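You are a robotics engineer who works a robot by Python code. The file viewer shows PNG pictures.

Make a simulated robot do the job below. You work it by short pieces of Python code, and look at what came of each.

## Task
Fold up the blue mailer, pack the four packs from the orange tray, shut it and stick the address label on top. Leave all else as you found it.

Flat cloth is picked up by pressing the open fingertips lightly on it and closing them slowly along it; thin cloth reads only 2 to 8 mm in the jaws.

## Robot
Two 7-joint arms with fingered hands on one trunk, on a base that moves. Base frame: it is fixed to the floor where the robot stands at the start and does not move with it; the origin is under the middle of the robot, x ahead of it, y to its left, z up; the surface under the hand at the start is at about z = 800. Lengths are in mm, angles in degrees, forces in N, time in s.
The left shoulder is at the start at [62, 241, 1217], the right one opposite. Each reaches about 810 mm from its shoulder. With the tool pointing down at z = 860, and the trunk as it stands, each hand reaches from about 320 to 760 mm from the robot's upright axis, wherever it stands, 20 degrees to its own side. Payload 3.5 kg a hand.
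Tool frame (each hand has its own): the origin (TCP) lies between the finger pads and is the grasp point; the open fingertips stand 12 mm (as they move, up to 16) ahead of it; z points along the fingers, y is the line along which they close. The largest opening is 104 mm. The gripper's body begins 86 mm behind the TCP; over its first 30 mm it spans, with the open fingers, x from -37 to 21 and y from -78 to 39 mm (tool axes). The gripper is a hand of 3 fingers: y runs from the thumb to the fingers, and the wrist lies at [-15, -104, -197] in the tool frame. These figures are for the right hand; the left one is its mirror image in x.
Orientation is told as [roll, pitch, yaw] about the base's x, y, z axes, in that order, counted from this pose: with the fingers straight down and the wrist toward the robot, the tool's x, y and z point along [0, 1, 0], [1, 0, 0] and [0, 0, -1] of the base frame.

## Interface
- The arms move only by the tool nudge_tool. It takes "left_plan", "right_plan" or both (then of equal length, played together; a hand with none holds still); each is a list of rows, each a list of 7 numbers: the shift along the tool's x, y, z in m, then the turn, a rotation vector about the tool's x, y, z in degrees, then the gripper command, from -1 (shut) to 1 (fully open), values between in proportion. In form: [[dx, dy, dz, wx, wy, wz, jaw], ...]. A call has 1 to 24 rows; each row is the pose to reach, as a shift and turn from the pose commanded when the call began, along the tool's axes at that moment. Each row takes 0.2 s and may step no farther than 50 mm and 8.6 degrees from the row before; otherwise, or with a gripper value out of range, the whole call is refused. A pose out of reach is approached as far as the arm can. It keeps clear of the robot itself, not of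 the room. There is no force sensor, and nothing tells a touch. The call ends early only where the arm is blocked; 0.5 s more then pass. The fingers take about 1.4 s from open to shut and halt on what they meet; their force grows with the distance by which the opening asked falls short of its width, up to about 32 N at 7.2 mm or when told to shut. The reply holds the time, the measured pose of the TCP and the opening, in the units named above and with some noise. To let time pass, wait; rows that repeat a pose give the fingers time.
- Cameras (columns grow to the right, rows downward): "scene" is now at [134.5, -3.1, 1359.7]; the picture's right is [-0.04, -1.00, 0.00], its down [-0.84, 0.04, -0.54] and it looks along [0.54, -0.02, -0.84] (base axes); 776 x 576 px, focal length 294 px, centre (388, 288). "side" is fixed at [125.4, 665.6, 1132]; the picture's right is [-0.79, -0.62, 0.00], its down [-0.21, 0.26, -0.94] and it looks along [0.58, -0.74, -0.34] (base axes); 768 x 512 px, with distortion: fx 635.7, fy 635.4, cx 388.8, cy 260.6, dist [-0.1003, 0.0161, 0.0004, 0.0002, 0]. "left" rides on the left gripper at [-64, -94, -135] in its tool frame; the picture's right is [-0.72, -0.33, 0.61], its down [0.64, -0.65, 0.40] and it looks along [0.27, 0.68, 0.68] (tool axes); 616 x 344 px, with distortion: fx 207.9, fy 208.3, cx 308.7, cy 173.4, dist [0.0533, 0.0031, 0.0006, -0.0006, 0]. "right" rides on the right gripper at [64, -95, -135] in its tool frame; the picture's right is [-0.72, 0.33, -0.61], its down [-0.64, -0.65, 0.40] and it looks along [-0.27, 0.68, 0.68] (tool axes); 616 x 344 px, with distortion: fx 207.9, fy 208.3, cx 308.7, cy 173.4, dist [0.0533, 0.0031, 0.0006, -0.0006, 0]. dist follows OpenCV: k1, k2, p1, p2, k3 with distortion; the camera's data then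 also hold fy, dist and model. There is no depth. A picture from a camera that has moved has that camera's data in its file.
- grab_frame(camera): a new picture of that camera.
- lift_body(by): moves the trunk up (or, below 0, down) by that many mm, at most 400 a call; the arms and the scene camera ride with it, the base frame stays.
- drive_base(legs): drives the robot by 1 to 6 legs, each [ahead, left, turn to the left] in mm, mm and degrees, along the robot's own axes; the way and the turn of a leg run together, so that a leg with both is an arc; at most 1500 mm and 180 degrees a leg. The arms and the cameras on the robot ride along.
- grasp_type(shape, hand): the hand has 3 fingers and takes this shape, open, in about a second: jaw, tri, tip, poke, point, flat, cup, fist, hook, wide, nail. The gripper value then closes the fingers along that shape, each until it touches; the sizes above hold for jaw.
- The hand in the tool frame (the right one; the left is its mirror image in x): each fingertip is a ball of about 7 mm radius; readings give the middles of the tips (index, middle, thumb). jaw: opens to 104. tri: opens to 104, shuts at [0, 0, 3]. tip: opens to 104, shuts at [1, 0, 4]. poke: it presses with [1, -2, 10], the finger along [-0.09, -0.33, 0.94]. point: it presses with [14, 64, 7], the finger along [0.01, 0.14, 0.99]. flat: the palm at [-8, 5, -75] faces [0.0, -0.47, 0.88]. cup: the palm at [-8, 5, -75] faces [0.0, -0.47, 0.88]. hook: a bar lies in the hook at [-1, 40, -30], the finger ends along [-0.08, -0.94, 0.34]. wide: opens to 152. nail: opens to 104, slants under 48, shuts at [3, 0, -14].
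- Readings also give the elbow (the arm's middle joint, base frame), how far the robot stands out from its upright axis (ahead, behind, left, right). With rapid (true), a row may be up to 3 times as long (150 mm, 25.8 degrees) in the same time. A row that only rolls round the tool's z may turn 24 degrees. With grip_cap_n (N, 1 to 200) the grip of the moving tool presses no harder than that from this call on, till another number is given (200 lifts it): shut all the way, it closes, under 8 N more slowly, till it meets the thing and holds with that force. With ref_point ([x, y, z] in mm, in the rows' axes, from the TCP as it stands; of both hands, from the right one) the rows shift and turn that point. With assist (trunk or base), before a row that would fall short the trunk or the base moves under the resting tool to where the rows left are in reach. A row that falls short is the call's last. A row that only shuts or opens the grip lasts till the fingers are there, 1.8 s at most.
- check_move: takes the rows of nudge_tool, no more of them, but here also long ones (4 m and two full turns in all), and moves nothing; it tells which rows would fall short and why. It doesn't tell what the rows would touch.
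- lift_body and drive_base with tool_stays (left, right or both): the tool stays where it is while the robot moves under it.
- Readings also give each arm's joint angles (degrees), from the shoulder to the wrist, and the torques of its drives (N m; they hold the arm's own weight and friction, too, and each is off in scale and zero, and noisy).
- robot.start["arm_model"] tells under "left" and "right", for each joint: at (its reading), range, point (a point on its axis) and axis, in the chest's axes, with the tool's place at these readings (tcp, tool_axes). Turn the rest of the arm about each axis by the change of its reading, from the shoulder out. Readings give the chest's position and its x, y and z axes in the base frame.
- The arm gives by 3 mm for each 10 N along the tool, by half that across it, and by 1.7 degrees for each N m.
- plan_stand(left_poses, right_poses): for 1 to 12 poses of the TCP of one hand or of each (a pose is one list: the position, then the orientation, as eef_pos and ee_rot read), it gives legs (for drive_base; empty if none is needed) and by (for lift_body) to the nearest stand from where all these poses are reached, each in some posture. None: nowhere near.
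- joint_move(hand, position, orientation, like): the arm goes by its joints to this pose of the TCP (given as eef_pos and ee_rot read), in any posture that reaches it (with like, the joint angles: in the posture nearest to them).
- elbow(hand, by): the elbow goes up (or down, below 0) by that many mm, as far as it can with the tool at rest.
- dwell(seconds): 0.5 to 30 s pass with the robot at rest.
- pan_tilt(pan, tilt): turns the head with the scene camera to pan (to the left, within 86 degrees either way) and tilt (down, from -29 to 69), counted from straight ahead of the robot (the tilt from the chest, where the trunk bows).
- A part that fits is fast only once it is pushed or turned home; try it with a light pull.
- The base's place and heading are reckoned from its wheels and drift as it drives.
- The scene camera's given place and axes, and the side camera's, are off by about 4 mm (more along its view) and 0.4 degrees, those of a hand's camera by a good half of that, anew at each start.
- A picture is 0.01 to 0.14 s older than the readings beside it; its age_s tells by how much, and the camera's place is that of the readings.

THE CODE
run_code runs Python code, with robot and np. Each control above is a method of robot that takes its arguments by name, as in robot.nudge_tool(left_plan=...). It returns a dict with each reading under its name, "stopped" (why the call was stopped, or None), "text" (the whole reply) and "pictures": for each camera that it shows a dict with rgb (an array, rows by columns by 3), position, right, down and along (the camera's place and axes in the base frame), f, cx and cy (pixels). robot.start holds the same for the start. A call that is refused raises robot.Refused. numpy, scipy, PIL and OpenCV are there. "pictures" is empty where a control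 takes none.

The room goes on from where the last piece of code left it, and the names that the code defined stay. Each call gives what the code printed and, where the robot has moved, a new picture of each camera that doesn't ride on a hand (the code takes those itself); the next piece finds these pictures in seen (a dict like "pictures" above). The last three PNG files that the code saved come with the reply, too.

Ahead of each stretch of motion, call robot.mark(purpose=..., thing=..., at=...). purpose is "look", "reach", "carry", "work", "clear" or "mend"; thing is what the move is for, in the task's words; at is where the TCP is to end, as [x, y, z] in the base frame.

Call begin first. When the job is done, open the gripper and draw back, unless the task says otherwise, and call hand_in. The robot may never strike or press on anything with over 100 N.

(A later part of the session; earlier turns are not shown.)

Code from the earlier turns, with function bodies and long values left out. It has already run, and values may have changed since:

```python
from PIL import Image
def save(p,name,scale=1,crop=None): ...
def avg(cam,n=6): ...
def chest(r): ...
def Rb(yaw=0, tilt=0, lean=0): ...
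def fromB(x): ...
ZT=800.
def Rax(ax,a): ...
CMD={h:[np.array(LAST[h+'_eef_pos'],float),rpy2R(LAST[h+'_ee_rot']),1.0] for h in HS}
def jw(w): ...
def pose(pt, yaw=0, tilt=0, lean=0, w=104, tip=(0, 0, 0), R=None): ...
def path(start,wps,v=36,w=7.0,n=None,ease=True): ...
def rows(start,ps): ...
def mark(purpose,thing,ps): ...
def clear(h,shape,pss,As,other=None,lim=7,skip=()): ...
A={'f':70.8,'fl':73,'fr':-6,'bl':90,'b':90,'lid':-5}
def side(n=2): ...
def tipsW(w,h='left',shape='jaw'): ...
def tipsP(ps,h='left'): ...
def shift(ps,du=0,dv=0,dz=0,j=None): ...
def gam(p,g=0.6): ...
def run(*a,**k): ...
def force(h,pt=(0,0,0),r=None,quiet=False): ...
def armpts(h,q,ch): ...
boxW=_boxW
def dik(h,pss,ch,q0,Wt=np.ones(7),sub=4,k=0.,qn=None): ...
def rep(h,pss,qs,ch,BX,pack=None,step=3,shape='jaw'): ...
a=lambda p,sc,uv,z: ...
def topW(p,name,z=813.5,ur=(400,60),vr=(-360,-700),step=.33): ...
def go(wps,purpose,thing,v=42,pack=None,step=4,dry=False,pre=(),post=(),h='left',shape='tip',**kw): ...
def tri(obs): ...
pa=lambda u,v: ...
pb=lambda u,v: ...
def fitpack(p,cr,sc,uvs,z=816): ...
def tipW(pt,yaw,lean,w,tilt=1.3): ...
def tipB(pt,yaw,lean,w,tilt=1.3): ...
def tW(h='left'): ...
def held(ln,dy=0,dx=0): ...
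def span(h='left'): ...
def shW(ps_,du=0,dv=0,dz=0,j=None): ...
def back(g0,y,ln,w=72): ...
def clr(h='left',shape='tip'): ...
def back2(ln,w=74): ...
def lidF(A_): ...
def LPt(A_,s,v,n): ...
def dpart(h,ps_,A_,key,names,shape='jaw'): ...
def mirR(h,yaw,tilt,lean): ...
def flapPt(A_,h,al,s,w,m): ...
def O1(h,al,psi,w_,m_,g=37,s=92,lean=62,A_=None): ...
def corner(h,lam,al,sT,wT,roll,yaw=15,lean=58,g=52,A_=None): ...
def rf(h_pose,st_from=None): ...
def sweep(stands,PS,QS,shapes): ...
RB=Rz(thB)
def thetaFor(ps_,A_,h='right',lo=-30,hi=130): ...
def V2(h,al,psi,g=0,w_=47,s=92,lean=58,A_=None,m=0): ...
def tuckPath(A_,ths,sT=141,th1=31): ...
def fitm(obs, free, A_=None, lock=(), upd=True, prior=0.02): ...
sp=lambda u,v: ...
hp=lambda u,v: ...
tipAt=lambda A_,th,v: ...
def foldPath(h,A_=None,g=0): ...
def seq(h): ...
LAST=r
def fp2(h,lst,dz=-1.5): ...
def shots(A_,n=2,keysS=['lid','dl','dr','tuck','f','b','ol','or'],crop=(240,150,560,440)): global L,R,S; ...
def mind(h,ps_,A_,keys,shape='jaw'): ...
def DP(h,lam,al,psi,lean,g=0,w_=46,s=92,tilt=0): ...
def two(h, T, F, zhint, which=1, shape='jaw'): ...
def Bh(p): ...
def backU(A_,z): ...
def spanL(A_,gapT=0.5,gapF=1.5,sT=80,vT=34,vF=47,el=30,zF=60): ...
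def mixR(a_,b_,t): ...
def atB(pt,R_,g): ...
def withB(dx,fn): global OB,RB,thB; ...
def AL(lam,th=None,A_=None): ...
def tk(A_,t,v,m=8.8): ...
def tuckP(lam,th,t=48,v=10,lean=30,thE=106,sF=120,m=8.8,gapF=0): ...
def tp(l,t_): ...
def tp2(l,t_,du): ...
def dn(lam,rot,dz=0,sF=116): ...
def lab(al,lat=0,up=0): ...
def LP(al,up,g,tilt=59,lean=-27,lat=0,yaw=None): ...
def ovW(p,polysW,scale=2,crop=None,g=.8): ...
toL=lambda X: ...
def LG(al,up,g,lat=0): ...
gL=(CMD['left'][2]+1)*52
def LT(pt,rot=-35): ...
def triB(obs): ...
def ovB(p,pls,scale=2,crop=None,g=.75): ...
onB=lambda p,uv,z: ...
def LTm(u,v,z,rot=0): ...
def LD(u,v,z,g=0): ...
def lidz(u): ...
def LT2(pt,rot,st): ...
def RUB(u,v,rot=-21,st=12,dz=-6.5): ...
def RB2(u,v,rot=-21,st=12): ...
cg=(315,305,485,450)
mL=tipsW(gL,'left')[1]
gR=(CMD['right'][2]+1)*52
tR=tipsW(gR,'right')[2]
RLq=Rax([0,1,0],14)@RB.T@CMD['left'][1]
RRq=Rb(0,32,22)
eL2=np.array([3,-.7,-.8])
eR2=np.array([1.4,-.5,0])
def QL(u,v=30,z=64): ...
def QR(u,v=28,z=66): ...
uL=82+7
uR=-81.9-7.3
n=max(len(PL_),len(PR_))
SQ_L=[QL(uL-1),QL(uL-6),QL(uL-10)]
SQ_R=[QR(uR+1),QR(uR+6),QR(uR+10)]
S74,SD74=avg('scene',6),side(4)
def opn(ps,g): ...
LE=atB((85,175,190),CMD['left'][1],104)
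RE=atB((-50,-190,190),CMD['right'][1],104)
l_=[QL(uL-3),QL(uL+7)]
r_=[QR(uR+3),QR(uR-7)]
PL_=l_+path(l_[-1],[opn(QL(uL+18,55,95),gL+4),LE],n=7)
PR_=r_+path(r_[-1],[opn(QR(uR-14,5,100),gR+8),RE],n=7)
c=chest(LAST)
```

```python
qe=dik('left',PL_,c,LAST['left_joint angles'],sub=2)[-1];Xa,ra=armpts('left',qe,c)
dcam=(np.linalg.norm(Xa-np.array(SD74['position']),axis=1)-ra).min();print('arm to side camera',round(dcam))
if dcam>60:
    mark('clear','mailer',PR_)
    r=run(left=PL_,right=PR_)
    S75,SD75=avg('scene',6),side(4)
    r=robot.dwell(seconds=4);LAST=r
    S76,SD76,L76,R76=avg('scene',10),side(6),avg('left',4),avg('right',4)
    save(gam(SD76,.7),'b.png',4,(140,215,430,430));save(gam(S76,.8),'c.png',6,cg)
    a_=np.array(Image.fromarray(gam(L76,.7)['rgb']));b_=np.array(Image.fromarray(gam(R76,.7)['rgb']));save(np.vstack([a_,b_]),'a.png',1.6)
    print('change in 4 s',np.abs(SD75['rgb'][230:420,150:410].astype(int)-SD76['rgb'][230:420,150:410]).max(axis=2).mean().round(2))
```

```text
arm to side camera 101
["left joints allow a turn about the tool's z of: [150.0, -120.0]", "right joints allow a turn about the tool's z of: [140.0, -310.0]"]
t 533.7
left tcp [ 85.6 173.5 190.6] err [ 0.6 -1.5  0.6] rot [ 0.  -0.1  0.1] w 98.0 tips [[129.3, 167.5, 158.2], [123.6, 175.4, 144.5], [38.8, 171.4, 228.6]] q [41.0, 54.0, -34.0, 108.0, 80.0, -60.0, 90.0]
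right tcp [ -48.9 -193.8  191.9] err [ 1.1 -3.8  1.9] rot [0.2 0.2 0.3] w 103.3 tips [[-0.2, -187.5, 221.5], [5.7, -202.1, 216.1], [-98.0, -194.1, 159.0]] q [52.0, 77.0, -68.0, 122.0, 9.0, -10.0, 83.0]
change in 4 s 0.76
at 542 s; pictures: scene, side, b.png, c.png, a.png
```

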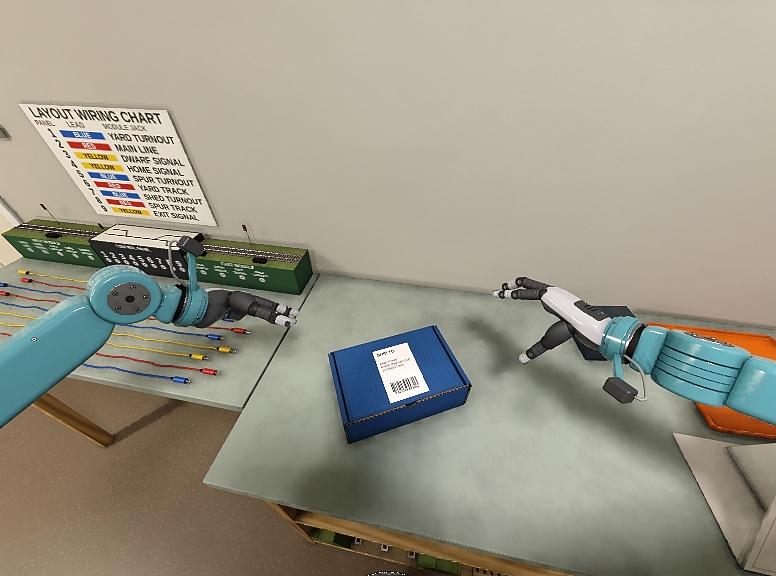

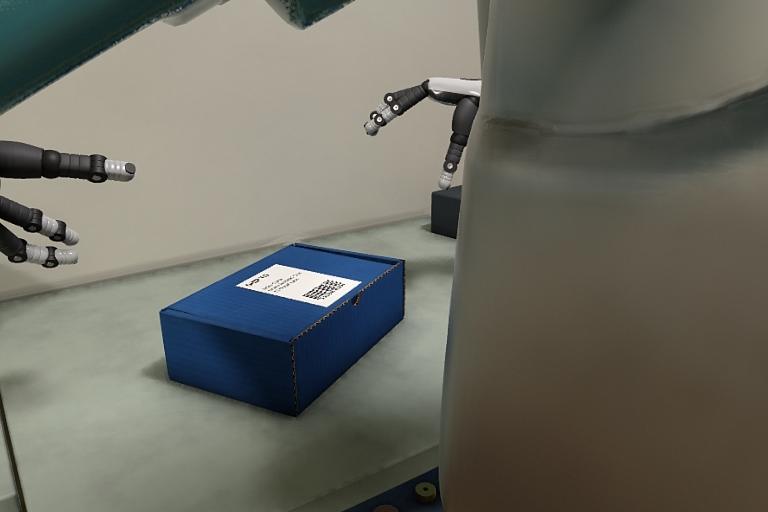

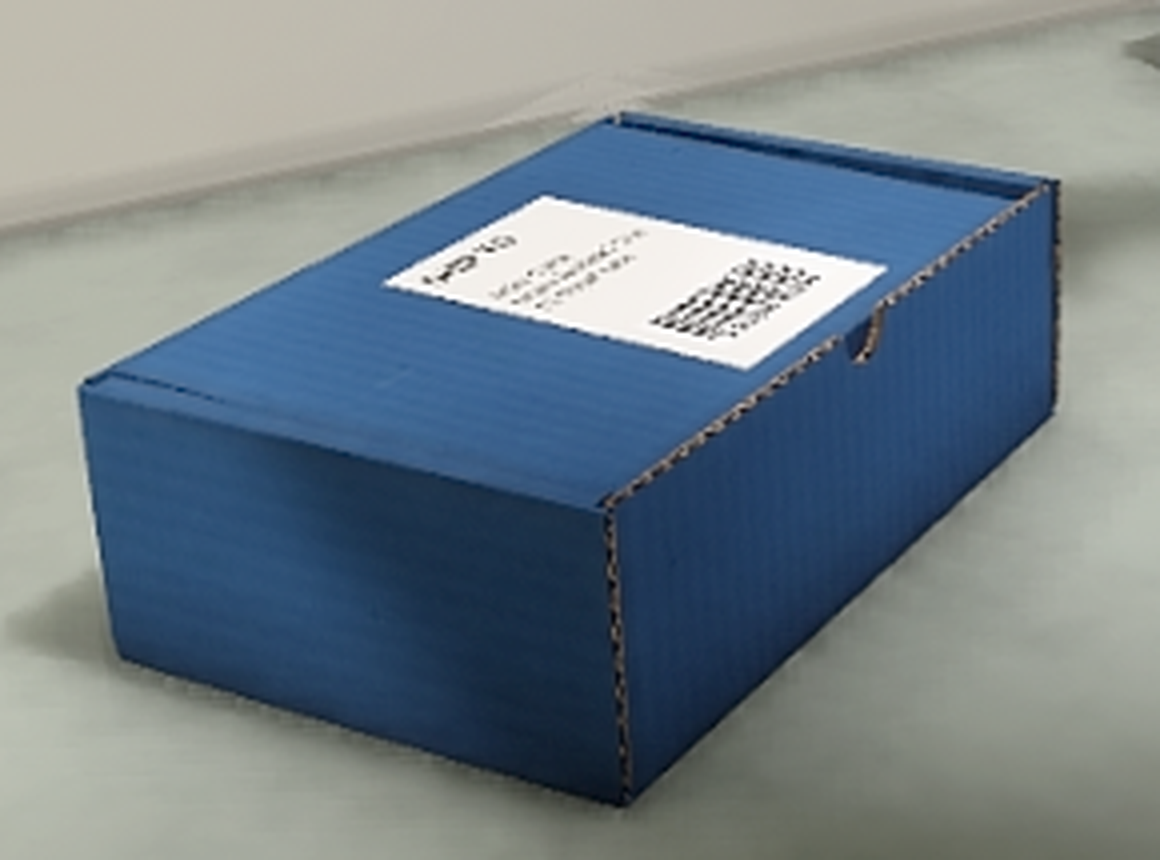

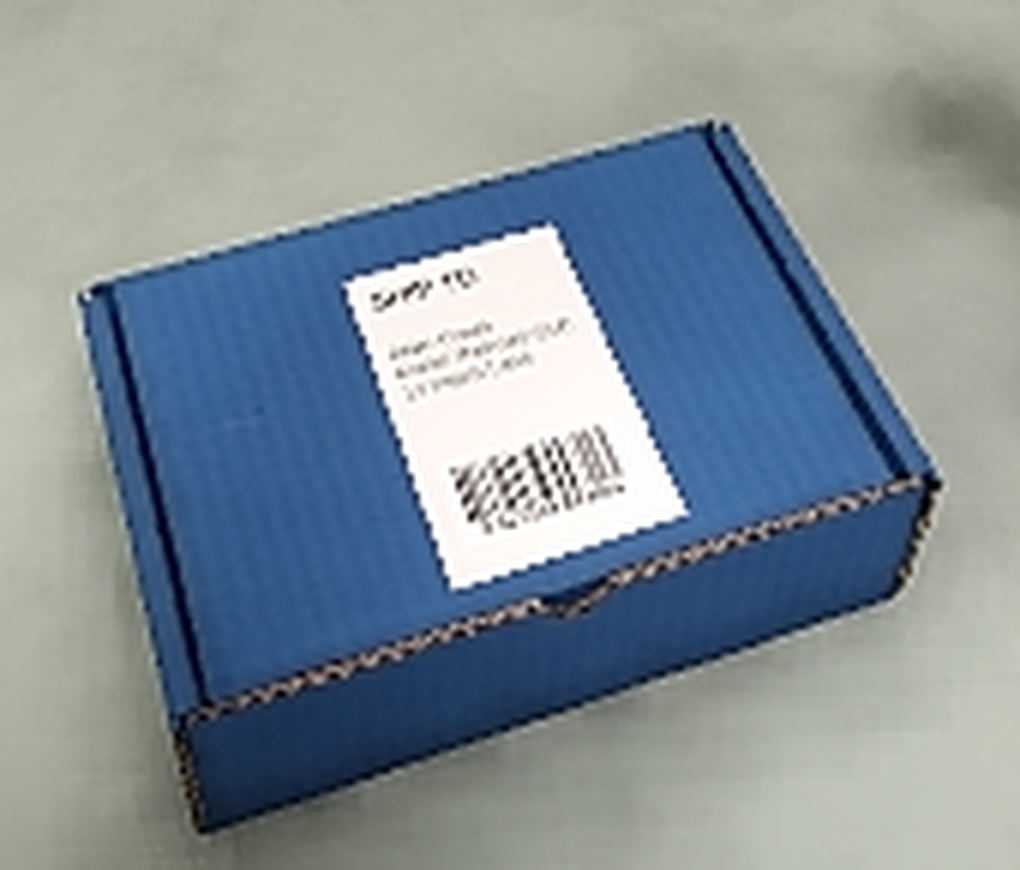

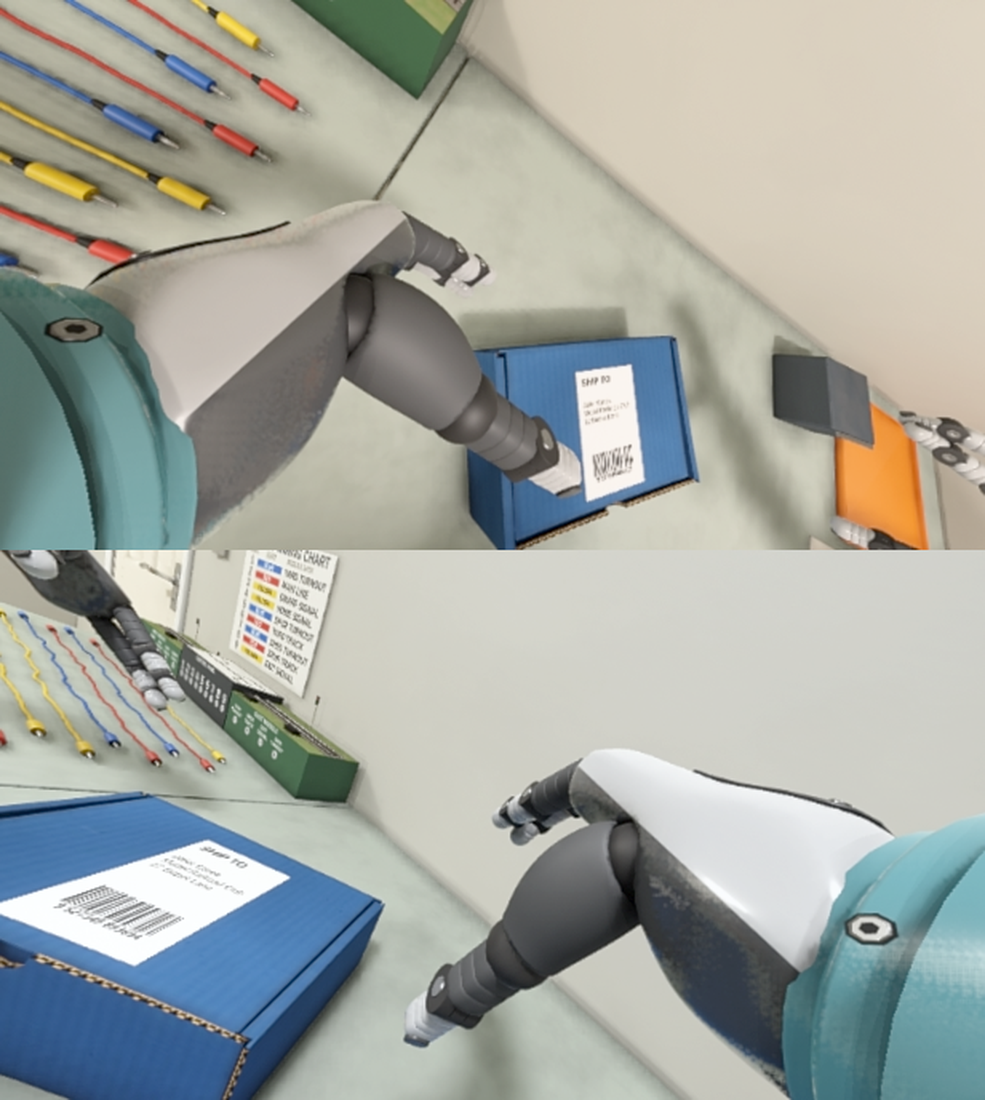

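Request:
hand_in()

```text
Handed in.
```

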